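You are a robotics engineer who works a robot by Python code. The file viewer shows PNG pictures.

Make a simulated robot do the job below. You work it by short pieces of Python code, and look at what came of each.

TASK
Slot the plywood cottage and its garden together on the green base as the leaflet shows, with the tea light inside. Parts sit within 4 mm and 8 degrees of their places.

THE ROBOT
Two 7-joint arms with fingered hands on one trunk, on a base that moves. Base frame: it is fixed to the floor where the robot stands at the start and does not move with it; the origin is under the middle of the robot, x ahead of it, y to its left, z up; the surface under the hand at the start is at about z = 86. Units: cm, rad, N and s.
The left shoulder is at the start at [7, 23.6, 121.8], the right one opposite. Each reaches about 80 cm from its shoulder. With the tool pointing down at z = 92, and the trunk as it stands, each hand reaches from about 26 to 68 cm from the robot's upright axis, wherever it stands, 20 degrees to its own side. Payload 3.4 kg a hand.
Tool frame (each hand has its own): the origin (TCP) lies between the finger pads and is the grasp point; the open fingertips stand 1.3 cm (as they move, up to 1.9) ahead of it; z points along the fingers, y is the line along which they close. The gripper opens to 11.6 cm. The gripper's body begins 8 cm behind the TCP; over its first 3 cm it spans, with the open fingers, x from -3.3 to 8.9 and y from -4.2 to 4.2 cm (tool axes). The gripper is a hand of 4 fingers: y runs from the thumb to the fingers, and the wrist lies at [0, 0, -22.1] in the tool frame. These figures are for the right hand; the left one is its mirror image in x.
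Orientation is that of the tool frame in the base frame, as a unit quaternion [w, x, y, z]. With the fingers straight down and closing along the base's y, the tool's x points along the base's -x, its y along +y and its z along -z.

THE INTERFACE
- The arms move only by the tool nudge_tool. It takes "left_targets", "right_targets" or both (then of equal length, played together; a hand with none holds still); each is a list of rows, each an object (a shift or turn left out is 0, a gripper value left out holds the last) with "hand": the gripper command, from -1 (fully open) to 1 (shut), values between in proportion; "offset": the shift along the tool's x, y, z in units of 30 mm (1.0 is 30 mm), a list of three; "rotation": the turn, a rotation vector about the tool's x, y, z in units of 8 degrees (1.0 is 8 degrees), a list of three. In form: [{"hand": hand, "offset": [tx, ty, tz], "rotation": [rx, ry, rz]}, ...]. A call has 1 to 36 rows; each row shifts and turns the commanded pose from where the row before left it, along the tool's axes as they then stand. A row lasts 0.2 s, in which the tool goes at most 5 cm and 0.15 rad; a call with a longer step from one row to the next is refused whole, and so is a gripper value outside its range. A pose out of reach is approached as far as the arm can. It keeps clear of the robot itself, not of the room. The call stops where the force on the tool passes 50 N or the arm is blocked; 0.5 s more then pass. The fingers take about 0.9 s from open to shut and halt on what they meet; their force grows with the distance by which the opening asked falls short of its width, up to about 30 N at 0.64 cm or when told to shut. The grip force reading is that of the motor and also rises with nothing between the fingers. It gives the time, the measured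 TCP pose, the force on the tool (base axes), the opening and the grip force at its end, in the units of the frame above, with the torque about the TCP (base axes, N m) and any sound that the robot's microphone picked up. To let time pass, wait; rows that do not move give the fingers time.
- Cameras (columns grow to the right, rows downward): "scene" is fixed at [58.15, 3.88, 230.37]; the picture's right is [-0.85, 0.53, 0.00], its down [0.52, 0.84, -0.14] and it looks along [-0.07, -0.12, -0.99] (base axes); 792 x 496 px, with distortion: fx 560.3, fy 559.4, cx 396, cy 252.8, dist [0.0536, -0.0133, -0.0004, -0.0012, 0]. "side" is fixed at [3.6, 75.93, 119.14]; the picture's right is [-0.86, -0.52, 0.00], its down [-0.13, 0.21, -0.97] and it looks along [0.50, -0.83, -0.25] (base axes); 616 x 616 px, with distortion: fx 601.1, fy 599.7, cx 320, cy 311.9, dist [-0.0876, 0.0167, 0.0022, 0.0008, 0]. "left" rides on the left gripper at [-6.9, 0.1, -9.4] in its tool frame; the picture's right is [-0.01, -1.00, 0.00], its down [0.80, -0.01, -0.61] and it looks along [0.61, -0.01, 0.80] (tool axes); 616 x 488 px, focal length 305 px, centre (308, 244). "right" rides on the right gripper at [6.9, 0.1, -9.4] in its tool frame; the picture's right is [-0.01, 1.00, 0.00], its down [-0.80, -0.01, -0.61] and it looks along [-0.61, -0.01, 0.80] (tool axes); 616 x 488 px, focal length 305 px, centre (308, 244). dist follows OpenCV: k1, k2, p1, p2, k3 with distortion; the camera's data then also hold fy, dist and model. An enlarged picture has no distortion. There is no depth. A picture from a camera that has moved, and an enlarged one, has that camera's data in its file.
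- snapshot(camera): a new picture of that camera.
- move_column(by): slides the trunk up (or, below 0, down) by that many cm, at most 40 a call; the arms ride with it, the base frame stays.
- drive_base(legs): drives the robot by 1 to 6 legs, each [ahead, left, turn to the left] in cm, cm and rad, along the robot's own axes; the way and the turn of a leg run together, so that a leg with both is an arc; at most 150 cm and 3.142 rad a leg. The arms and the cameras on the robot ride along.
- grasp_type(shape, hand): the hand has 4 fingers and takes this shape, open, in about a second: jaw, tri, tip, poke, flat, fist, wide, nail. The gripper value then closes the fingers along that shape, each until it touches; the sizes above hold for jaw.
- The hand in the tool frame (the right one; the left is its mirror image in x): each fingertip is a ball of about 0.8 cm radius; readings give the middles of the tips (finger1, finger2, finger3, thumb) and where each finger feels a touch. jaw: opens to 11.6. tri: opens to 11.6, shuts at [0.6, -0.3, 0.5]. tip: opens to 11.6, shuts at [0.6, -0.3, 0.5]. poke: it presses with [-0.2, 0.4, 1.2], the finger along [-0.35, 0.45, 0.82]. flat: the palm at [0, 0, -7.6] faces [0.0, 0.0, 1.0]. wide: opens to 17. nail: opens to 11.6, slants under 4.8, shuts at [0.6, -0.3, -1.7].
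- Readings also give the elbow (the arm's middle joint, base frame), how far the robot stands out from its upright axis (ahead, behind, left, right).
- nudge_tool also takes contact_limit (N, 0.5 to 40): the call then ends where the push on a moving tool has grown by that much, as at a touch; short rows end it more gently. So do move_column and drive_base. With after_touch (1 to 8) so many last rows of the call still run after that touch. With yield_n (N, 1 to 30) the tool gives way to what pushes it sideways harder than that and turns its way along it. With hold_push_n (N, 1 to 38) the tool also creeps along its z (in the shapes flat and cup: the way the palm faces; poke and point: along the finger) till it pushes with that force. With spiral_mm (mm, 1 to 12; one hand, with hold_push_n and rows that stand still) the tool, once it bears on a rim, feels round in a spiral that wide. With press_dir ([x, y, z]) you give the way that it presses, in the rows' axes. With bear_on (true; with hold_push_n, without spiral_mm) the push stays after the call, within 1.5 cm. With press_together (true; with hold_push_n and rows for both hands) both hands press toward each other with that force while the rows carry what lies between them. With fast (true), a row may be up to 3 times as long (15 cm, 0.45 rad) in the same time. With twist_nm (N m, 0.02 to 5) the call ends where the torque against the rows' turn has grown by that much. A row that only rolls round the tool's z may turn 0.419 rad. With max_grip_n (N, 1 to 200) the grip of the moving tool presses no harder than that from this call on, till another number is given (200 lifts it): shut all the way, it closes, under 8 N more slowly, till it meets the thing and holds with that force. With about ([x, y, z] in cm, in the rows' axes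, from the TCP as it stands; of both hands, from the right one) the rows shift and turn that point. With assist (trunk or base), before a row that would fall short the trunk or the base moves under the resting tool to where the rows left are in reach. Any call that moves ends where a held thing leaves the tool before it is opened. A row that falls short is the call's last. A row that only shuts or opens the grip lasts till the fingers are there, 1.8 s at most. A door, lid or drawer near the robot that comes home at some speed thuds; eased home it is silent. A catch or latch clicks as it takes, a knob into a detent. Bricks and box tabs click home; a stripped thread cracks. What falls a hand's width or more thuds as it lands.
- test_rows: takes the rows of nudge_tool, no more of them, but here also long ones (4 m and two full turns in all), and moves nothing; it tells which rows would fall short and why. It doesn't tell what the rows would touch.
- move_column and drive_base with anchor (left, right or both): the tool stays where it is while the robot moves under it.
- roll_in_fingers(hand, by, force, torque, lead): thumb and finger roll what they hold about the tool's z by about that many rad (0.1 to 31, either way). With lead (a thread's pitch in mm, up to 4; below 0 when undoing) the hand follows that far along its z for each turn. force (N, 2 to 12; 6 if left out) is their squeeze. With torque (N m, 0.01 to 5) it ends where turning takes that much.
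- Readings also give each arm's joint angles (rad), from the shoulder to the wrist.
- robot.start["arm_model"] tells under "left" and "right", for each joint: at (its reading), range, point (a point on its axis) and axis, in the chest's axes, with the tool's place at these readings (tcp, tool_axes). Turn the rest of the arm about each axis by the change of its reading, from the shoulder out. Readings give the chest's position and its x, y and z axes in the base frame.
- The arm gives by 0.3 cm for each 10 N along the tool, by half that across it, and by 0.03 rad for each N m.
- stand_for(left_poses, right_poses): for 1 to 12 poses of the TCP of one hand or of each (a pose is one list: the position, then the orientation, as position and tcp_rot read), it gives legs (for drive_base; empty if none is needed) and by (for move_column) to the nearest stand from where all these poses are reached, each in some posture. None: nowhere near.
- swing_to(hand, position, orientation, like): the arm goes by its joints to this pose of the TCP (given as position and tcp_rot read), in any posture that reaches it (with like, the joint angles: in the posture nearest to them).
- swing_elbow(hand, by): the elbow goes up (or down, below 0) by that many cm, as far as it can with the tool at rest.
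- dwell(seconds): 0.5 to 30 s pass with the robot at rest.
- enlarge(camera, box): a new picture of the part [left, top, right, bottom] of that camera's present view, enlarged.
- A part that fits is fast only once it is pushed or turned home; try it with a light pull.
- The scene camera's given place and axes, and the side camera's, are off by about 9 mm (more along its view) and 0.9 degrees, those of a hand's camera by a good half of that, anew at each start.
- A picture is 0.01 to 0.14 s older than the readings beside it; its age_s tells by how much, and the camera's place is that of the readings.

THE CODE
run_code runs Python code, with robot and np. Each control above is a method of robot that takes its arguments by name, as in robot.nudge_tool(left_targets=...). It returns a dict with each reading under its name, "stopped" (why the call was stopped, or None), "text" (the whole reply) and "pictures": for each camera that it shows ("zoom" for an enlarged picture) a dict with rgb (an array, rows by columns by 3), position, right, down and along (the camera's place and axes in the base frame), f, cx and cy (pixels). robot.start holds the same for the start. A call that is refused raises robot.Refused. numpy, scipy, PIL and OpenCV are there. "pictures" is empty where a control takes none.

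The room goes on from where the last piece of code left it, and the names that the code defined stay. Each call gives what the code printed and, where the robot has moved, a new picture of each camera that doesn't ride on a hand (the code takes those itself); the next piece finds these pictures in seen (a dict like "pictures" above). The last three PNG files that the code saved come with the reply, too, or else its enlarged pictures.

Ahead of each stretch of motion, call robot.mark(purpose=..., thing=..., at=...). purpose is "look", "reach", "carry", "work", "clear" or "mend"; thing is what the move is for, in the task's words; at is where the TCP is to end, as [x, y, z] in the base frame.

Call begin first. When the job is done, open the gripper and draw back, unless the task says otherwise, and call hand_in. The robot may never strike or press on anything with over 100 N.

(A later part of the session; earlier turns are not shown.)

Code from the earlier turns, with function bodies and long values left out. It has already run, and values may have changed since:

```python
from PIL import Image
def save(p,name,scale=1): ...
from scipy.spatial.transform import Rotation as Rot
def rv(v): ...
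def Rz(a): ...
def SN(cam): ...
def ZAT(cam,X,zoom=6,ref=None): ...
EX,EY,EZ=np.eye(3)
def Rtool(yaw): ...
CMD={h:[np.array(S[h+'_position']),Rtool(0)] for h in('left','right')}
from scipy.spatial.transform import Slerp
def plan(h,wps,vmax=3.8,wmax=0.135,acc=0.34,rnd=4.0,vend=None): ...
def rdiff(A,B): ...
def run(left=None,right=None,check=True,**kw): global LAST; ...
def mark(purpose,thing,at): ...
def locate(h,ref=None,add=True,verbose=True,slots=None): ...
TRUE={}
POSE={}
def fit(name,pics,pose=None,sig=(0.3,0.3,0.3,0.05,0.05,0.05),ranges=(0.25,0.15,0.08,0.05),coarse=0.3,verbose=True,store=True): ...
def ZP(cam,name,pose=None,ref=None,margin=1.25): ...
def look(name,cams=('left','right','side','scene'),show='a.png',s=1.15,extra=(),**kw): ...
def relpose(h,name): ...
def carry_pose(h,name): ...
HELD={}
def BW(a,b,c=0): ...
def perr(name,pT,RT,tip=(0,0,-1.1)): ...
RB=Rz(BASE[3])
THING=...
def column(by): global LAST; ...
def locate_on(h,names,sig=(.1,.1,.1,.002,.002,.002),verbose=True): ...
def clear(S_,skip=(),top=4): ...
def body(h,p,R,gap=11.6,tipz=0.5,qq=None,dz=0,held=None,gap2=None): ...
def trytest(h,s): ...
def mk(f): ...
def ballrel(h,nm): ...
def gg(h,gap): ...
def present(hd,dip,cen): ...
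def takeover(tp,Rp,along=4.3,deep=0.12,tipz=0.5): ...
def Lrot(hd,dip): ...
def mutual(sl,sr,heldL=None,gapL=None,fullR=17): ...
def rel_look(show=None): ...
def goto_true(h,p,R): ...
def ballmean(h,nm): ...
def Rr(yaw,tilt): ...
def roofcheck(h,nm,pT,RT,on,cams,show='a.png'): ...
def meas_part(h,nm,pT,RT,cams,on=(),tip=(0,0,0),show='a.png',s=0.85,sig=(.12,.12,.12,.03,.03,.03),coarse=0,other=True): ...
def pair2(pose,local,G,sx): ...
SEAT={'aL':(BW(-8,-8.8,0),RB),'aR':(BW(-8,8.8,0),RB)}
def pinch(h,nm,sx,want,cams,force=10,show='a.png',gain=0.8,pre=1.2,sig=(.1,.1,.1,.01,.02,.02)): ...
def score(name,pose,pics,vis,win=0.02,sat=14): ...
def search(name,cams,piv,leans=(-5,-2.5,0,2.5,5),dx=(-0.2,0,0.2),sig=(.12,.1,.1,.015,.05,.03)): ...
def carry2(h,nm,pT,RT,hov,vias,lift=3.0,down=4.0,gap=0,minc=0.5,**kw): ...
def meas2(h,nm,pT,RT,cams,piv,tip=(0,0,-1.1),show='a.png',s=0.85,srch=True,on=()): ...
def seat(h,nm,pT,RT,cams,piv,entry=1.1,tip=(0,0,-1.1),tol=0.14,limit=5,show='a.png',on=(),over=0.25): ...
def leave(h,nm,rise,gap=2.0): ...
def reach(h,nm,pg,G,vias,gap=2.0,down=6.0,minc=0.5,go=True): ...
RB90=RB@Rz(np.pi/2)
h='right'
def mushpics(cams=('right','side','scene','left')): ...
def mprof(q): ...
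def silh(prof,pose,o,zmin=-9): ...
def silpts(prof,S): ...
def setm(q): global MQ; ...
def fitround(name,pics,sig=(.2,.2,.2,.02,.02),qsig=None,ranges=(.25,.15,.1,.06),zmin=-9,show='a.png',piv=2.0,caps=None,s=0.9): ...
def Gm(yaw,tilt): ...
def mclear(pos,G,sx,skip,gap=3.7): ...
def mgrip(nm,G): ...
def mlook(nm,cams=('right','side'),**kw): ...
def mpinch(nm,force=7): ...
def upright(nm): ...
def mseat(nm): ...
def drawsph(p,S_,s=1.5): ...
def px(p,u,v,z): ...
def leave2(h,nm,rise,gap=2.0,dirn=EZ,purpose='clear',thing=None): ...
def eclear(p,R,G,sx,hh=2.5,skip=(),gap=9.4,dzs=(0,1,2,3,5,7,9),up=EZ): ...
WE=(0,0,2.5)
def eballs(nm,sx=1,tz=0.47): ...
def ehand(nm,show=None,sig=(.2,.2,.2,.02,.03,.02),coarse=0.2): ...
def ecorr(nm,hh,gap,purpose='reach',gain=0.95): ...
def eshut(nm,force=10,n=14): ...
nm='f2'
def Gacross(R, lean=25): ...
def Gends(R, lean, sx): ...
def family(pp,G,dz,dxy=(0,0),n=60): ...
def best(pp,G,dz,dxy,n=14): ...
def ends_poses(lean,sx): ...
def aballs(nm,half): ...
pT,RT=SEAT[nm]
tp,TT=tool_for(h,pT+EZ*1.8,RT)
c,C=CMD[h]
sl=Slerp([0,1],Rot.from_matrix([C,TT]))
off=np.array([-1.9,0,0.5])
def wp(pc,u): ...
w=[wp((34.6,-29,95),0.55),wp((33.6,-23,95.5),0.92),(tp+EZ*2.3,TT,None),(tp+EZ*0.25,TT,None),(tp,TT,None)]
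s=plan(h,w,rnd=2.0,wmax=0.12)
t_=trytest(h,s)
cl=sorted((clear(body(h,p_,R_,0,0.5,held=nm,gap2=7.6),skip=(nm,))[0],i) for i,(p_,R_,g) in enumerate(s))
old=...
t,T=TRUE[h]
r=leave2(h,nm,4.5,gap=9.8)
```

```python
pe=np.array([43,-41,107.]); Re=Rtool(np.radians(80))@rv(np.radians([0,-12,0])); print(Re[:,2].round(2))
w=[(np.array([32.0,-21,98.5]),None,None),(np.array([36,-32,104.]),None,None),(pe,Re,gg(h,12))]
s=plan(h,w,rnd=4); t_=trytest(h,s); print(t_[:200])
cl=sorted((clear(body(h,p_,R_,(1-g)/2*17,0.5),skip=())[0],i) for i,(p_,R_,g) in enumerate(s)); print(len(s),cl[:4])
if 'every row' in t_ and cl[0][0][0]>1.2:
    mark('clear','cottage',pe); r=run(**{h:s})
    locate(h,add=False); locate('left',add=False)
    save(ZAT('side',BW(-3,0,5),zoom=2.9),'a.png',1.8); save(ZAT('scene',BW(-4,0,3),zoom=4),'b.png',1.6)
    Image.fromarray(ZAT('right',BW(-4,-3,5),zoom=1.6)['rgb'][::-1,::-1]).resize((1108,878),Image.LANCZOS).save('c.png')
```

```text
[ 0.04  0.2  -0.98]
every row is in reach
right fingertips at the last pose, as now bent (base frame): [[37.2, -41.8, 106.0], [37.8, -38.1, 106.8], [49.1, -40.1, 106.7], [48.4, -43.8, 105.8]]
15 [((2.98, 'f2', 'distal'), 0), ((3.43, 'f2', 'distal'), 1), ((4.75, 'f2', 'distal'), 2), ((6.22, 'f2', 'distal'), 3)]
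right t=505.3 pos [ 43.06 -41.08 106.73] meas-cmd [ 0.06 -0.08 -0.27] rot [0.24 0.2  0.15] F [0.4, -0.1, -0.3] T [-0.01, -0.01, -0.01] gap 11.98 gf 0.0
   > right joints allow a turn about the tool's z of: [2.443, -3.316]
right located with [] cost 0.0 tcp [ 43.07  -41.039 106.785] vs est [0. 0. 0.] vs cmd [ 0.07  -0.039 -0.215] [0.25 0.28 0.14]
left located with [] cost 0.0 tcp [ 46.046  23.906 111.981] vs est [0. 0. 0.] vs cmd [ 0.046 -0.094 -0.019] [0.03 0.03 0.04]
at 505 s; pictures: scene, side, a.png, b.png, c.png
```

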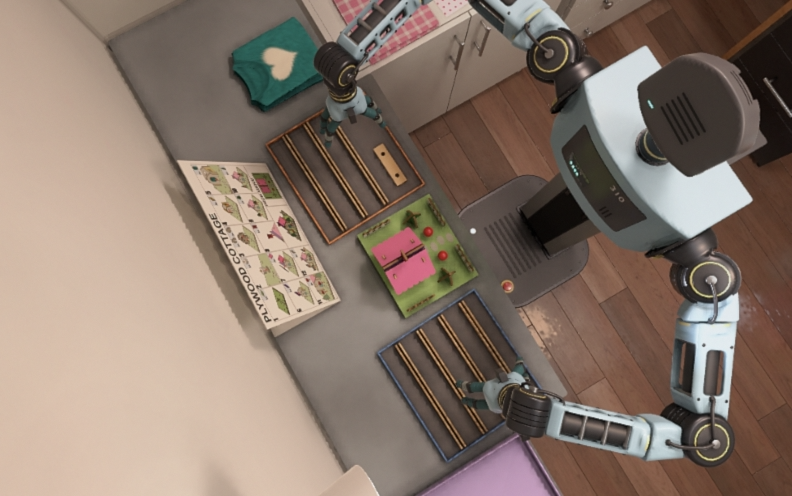

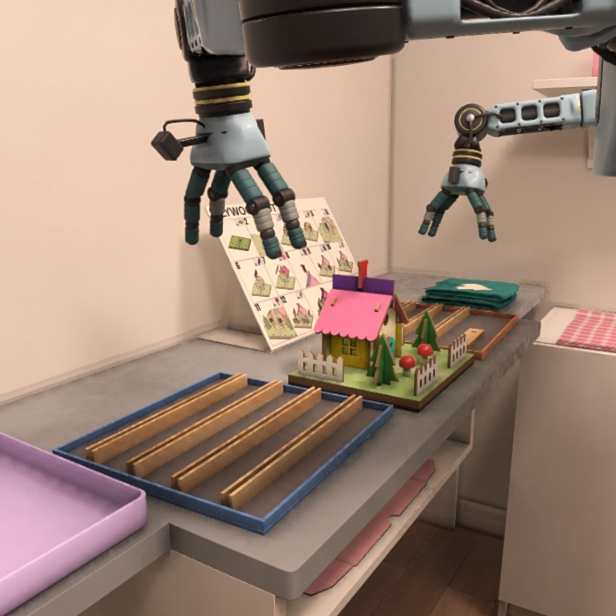

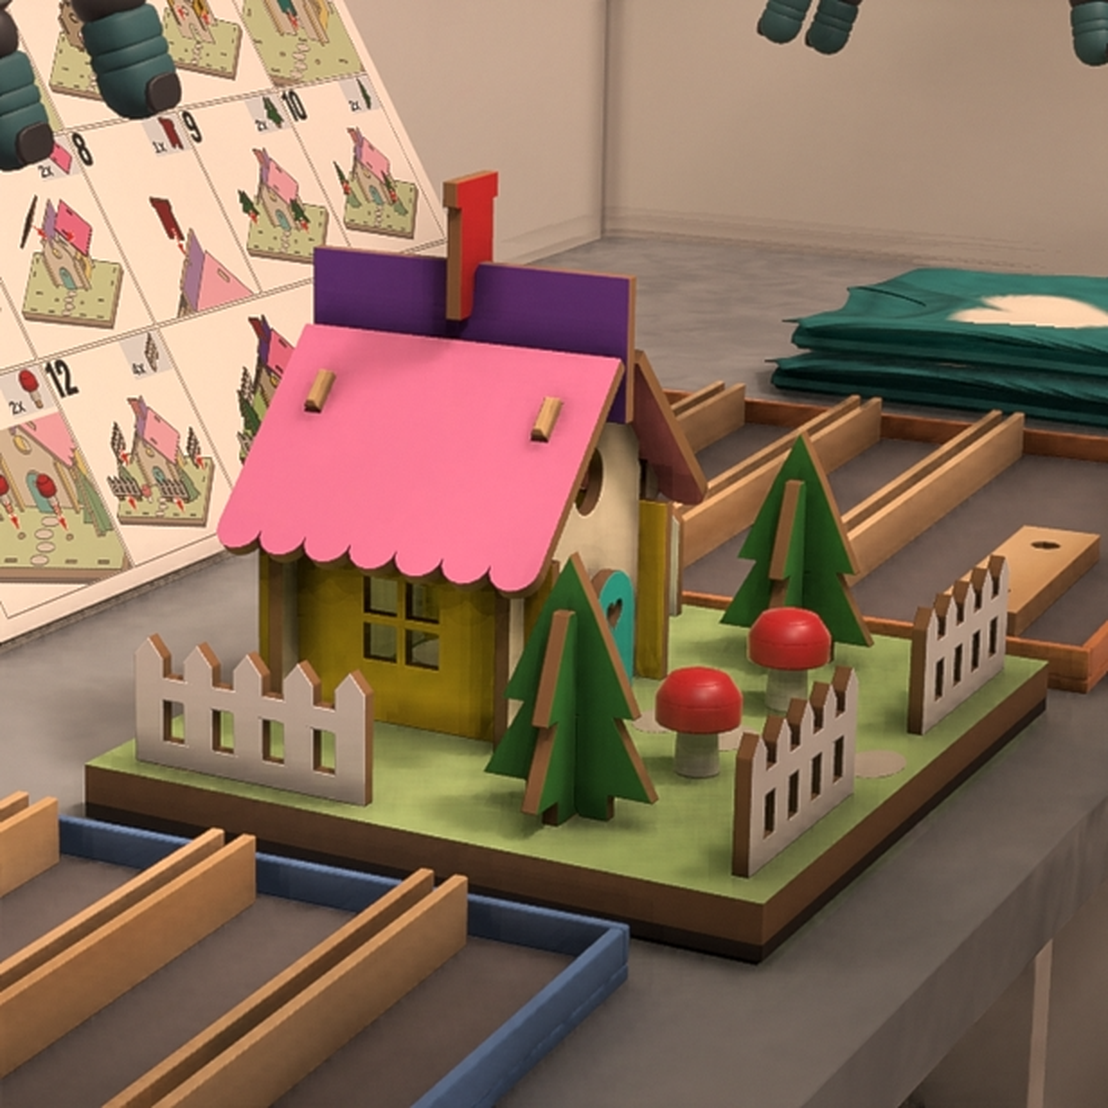

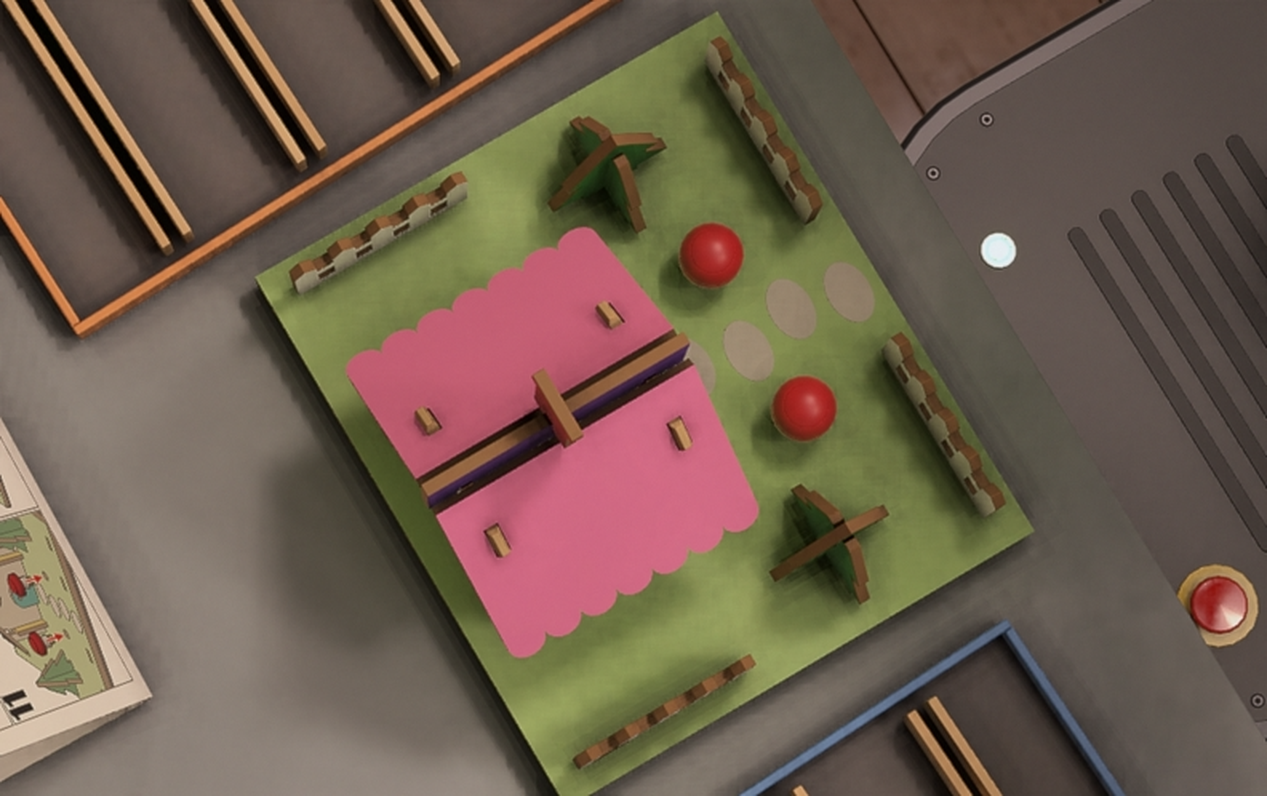

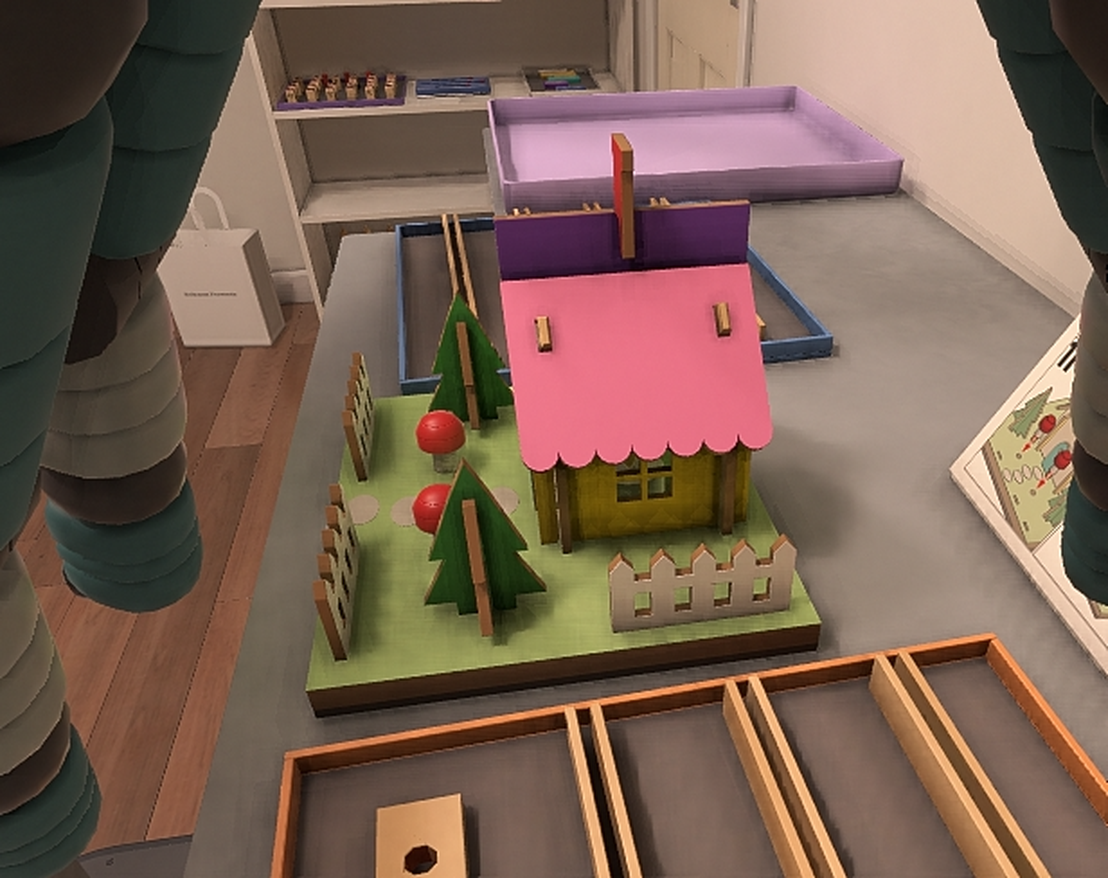

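```python
locate_on('right',['rR','f1','bL'],verbose=False); locate_on('left',['rL','f3','bR'],verbose=False)
NOM={'gF':(BW(-4,0,0),RB),'gB':(BW(4,0,0),RB),'wL':(BW(0,4.2,0),RB90),'wR':(BW(0,-4.2,0),RB90),'door':(BW(-5,0,0),RB)}
for k in('gF','gB','wL','wR','door','ridge','rL','rR','chim','aL','bL','aR','bR','f1','f2','f3','f4'):
    old=POSE[k]; pics=[p for p in (ZP(c_,k) for c_ in('side','scene','left','right')) if p is not None]
    t,R=fit(k,pics,sig=(.1,.1,.1,.015,.015,.015),coarse=0,ranges=(.15,.1,.06),verbose=False)
    ref=SEAT.get(k,NOM.get(k,old)); ang=min(np.linalg.norm(rdiff(R,ref[1])),np.linalg.norm(rdiff(R,ref[1]@Rz(np.pi))))
    print('%-6s'%k,'vs',('place' if k in SEAT or k in NOM else 'seated'),((t-ref[0])*10).round(1),'mm %.1f deg'%ang,'| house frame',(RB.T@(t-BW(0,0,0))).round(2))
for k in('mR','mL'): mlook(k,cams=('side','scene','right'),sig=(.1,.1,.1,.03,.03),ranges=(.15,.1,.06),zmin=0,show=None); print(k,((POSE[k][0]-SEAT[k][0])*10).round(1),'mm')
pz=robot.enlarge(camera='scene',box=[225,160,315,216.5])['pictures']['zoom']; save(pz,'a.png',1.6)
save(ZAT('right',BW(0,-4.2,2.5),zoom=6),'b.png',1.3); save(ZAT('left',BW(0,4.2,2.5),zoom=6),'c.png',1.3)
```

```text
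gF     vs place [-0.2 -0.2  0.6] mm 0.2 deg | house frame [-4.02 -0.02  0.06]
gB     vs place [-0.3 -0.2  0.5] mm 0.3 deg | house frame [ 3.97 -0.02  0.05]
wL     vs place [-0.1 -0.4 -0.2] mm 0.2 deg | house frame [-0.01  4.16 -0.02]
wR     vs place [-0.2  0.  -0.1] mm 0.4 deg | house frame [-0.02 -4.2  -0.01]
door   vs place [ 0.  -0.4 -0.3] mm 0.6 deg | house frame [-5.   -0.04 -0.03]
ridge  vs seated [ 0.  -0.   0.1] mm 0.2 deg | house frame [ 0.01 -0.04  9.55]
rL     vs seated [0.2 0.1 0. ] mm 0.2 deg | house frame [ 0.01  0.59 11.54]
rR     vs seated [ 0.   0.1 -0. ] mm 0.2 deg | house frame [-0.07 -0.63 11.55]
chim   vs seated [0.1 0.2 0.2] mm 0.4 deg | house frame [ 0.01 -0.01 12.43]
aL     vs place [0.  0.2 0.5] mm 0.7 deg | house frame [-8.   -8.78  0.05]
bL     vs place [0.4 0.7 0.1] mm 1.1 deg | house frame [-7.96 -8.73  0.01]
aR     vs place [ 0.  -0.3  0.4] mm 0.5 deg | house frame [-8.    8.77  0.04]
bR     vs place [ 0.3 -0.5  0.3] mm 0.5 deg | house frame [-7.97  8.75  0.03]
f1     vs place [0.2 0.3 0.3] mm 0.4 deg | house frame [  1.32 -11.17   0.03]
f2     vs place [-0.1 -0.1  0.3] mm 0.2 deg | house frame [-14.21  -7.01   0.03]
f3     vs place [ 0.2 -0.2  0.3] mm 0.3 deg | house frame [ 1.32 11.18  0.03]
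f4     vs place [-0.2 -0.   0.3] mm 0.1 deg | house frame [-14.22   6.99   0.03]
mR [ 38.141 -12.843  87.975] axis [-0.35  1.26] moved [-0.05  -0.054 -0.018] sd [0.007 0.012 0.008] [0.75 0.55] | side 95/98 0.12mm scene 64/71 0.39mm right 45/45 0.06mm
mR [-0.2 -0.4  0.5] mm
mL [38.139 -5.553 87.962] axis [0.04 0.18] moved [-0.046 -0.015 -0.01 ] sd [0.007 0.011 0.008] [0.61 0.41] | side 106/108 0.16mm scene 57/71 0.19mm right 106/107 0.10mm
mL [-0.4  0.5  0.3] mm
at 505 s; pictures: a.png, b.png, c.png
```

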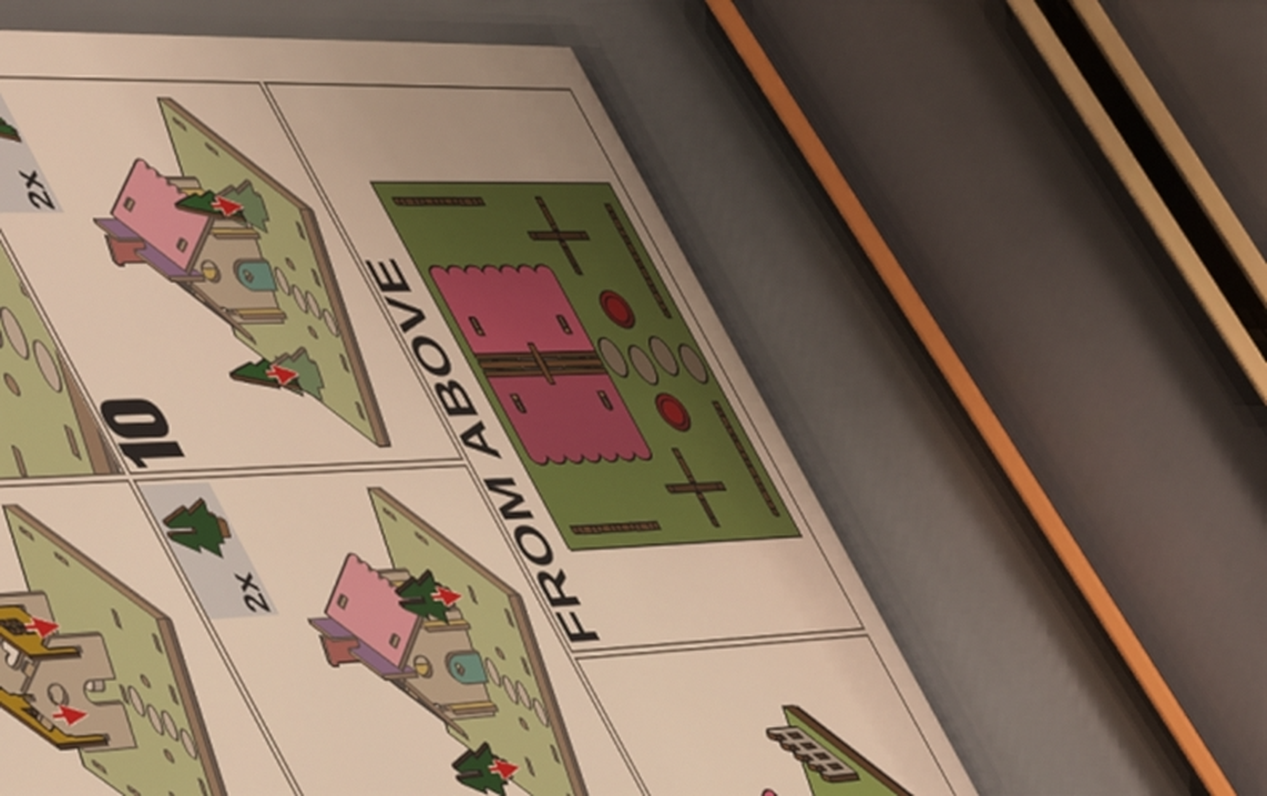

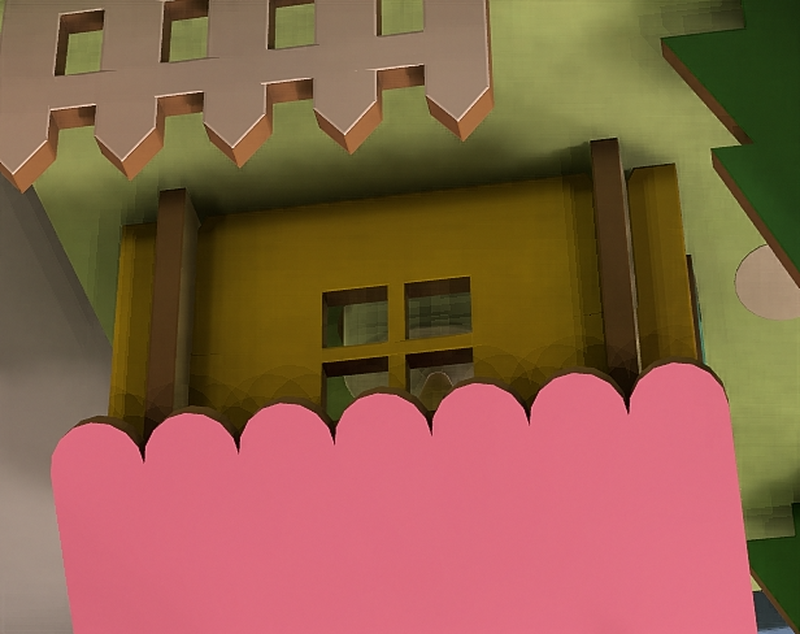

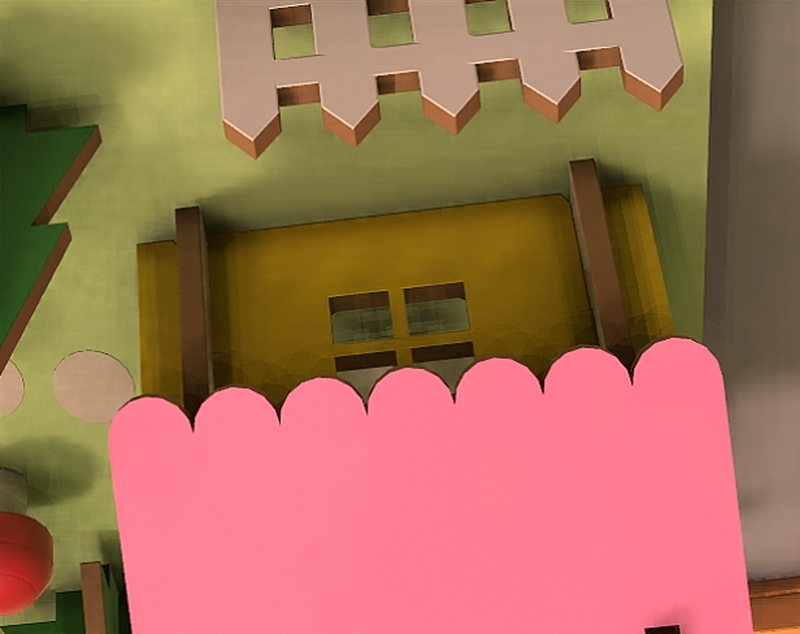

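Request:
hand_in()

```text
Handed in.
```

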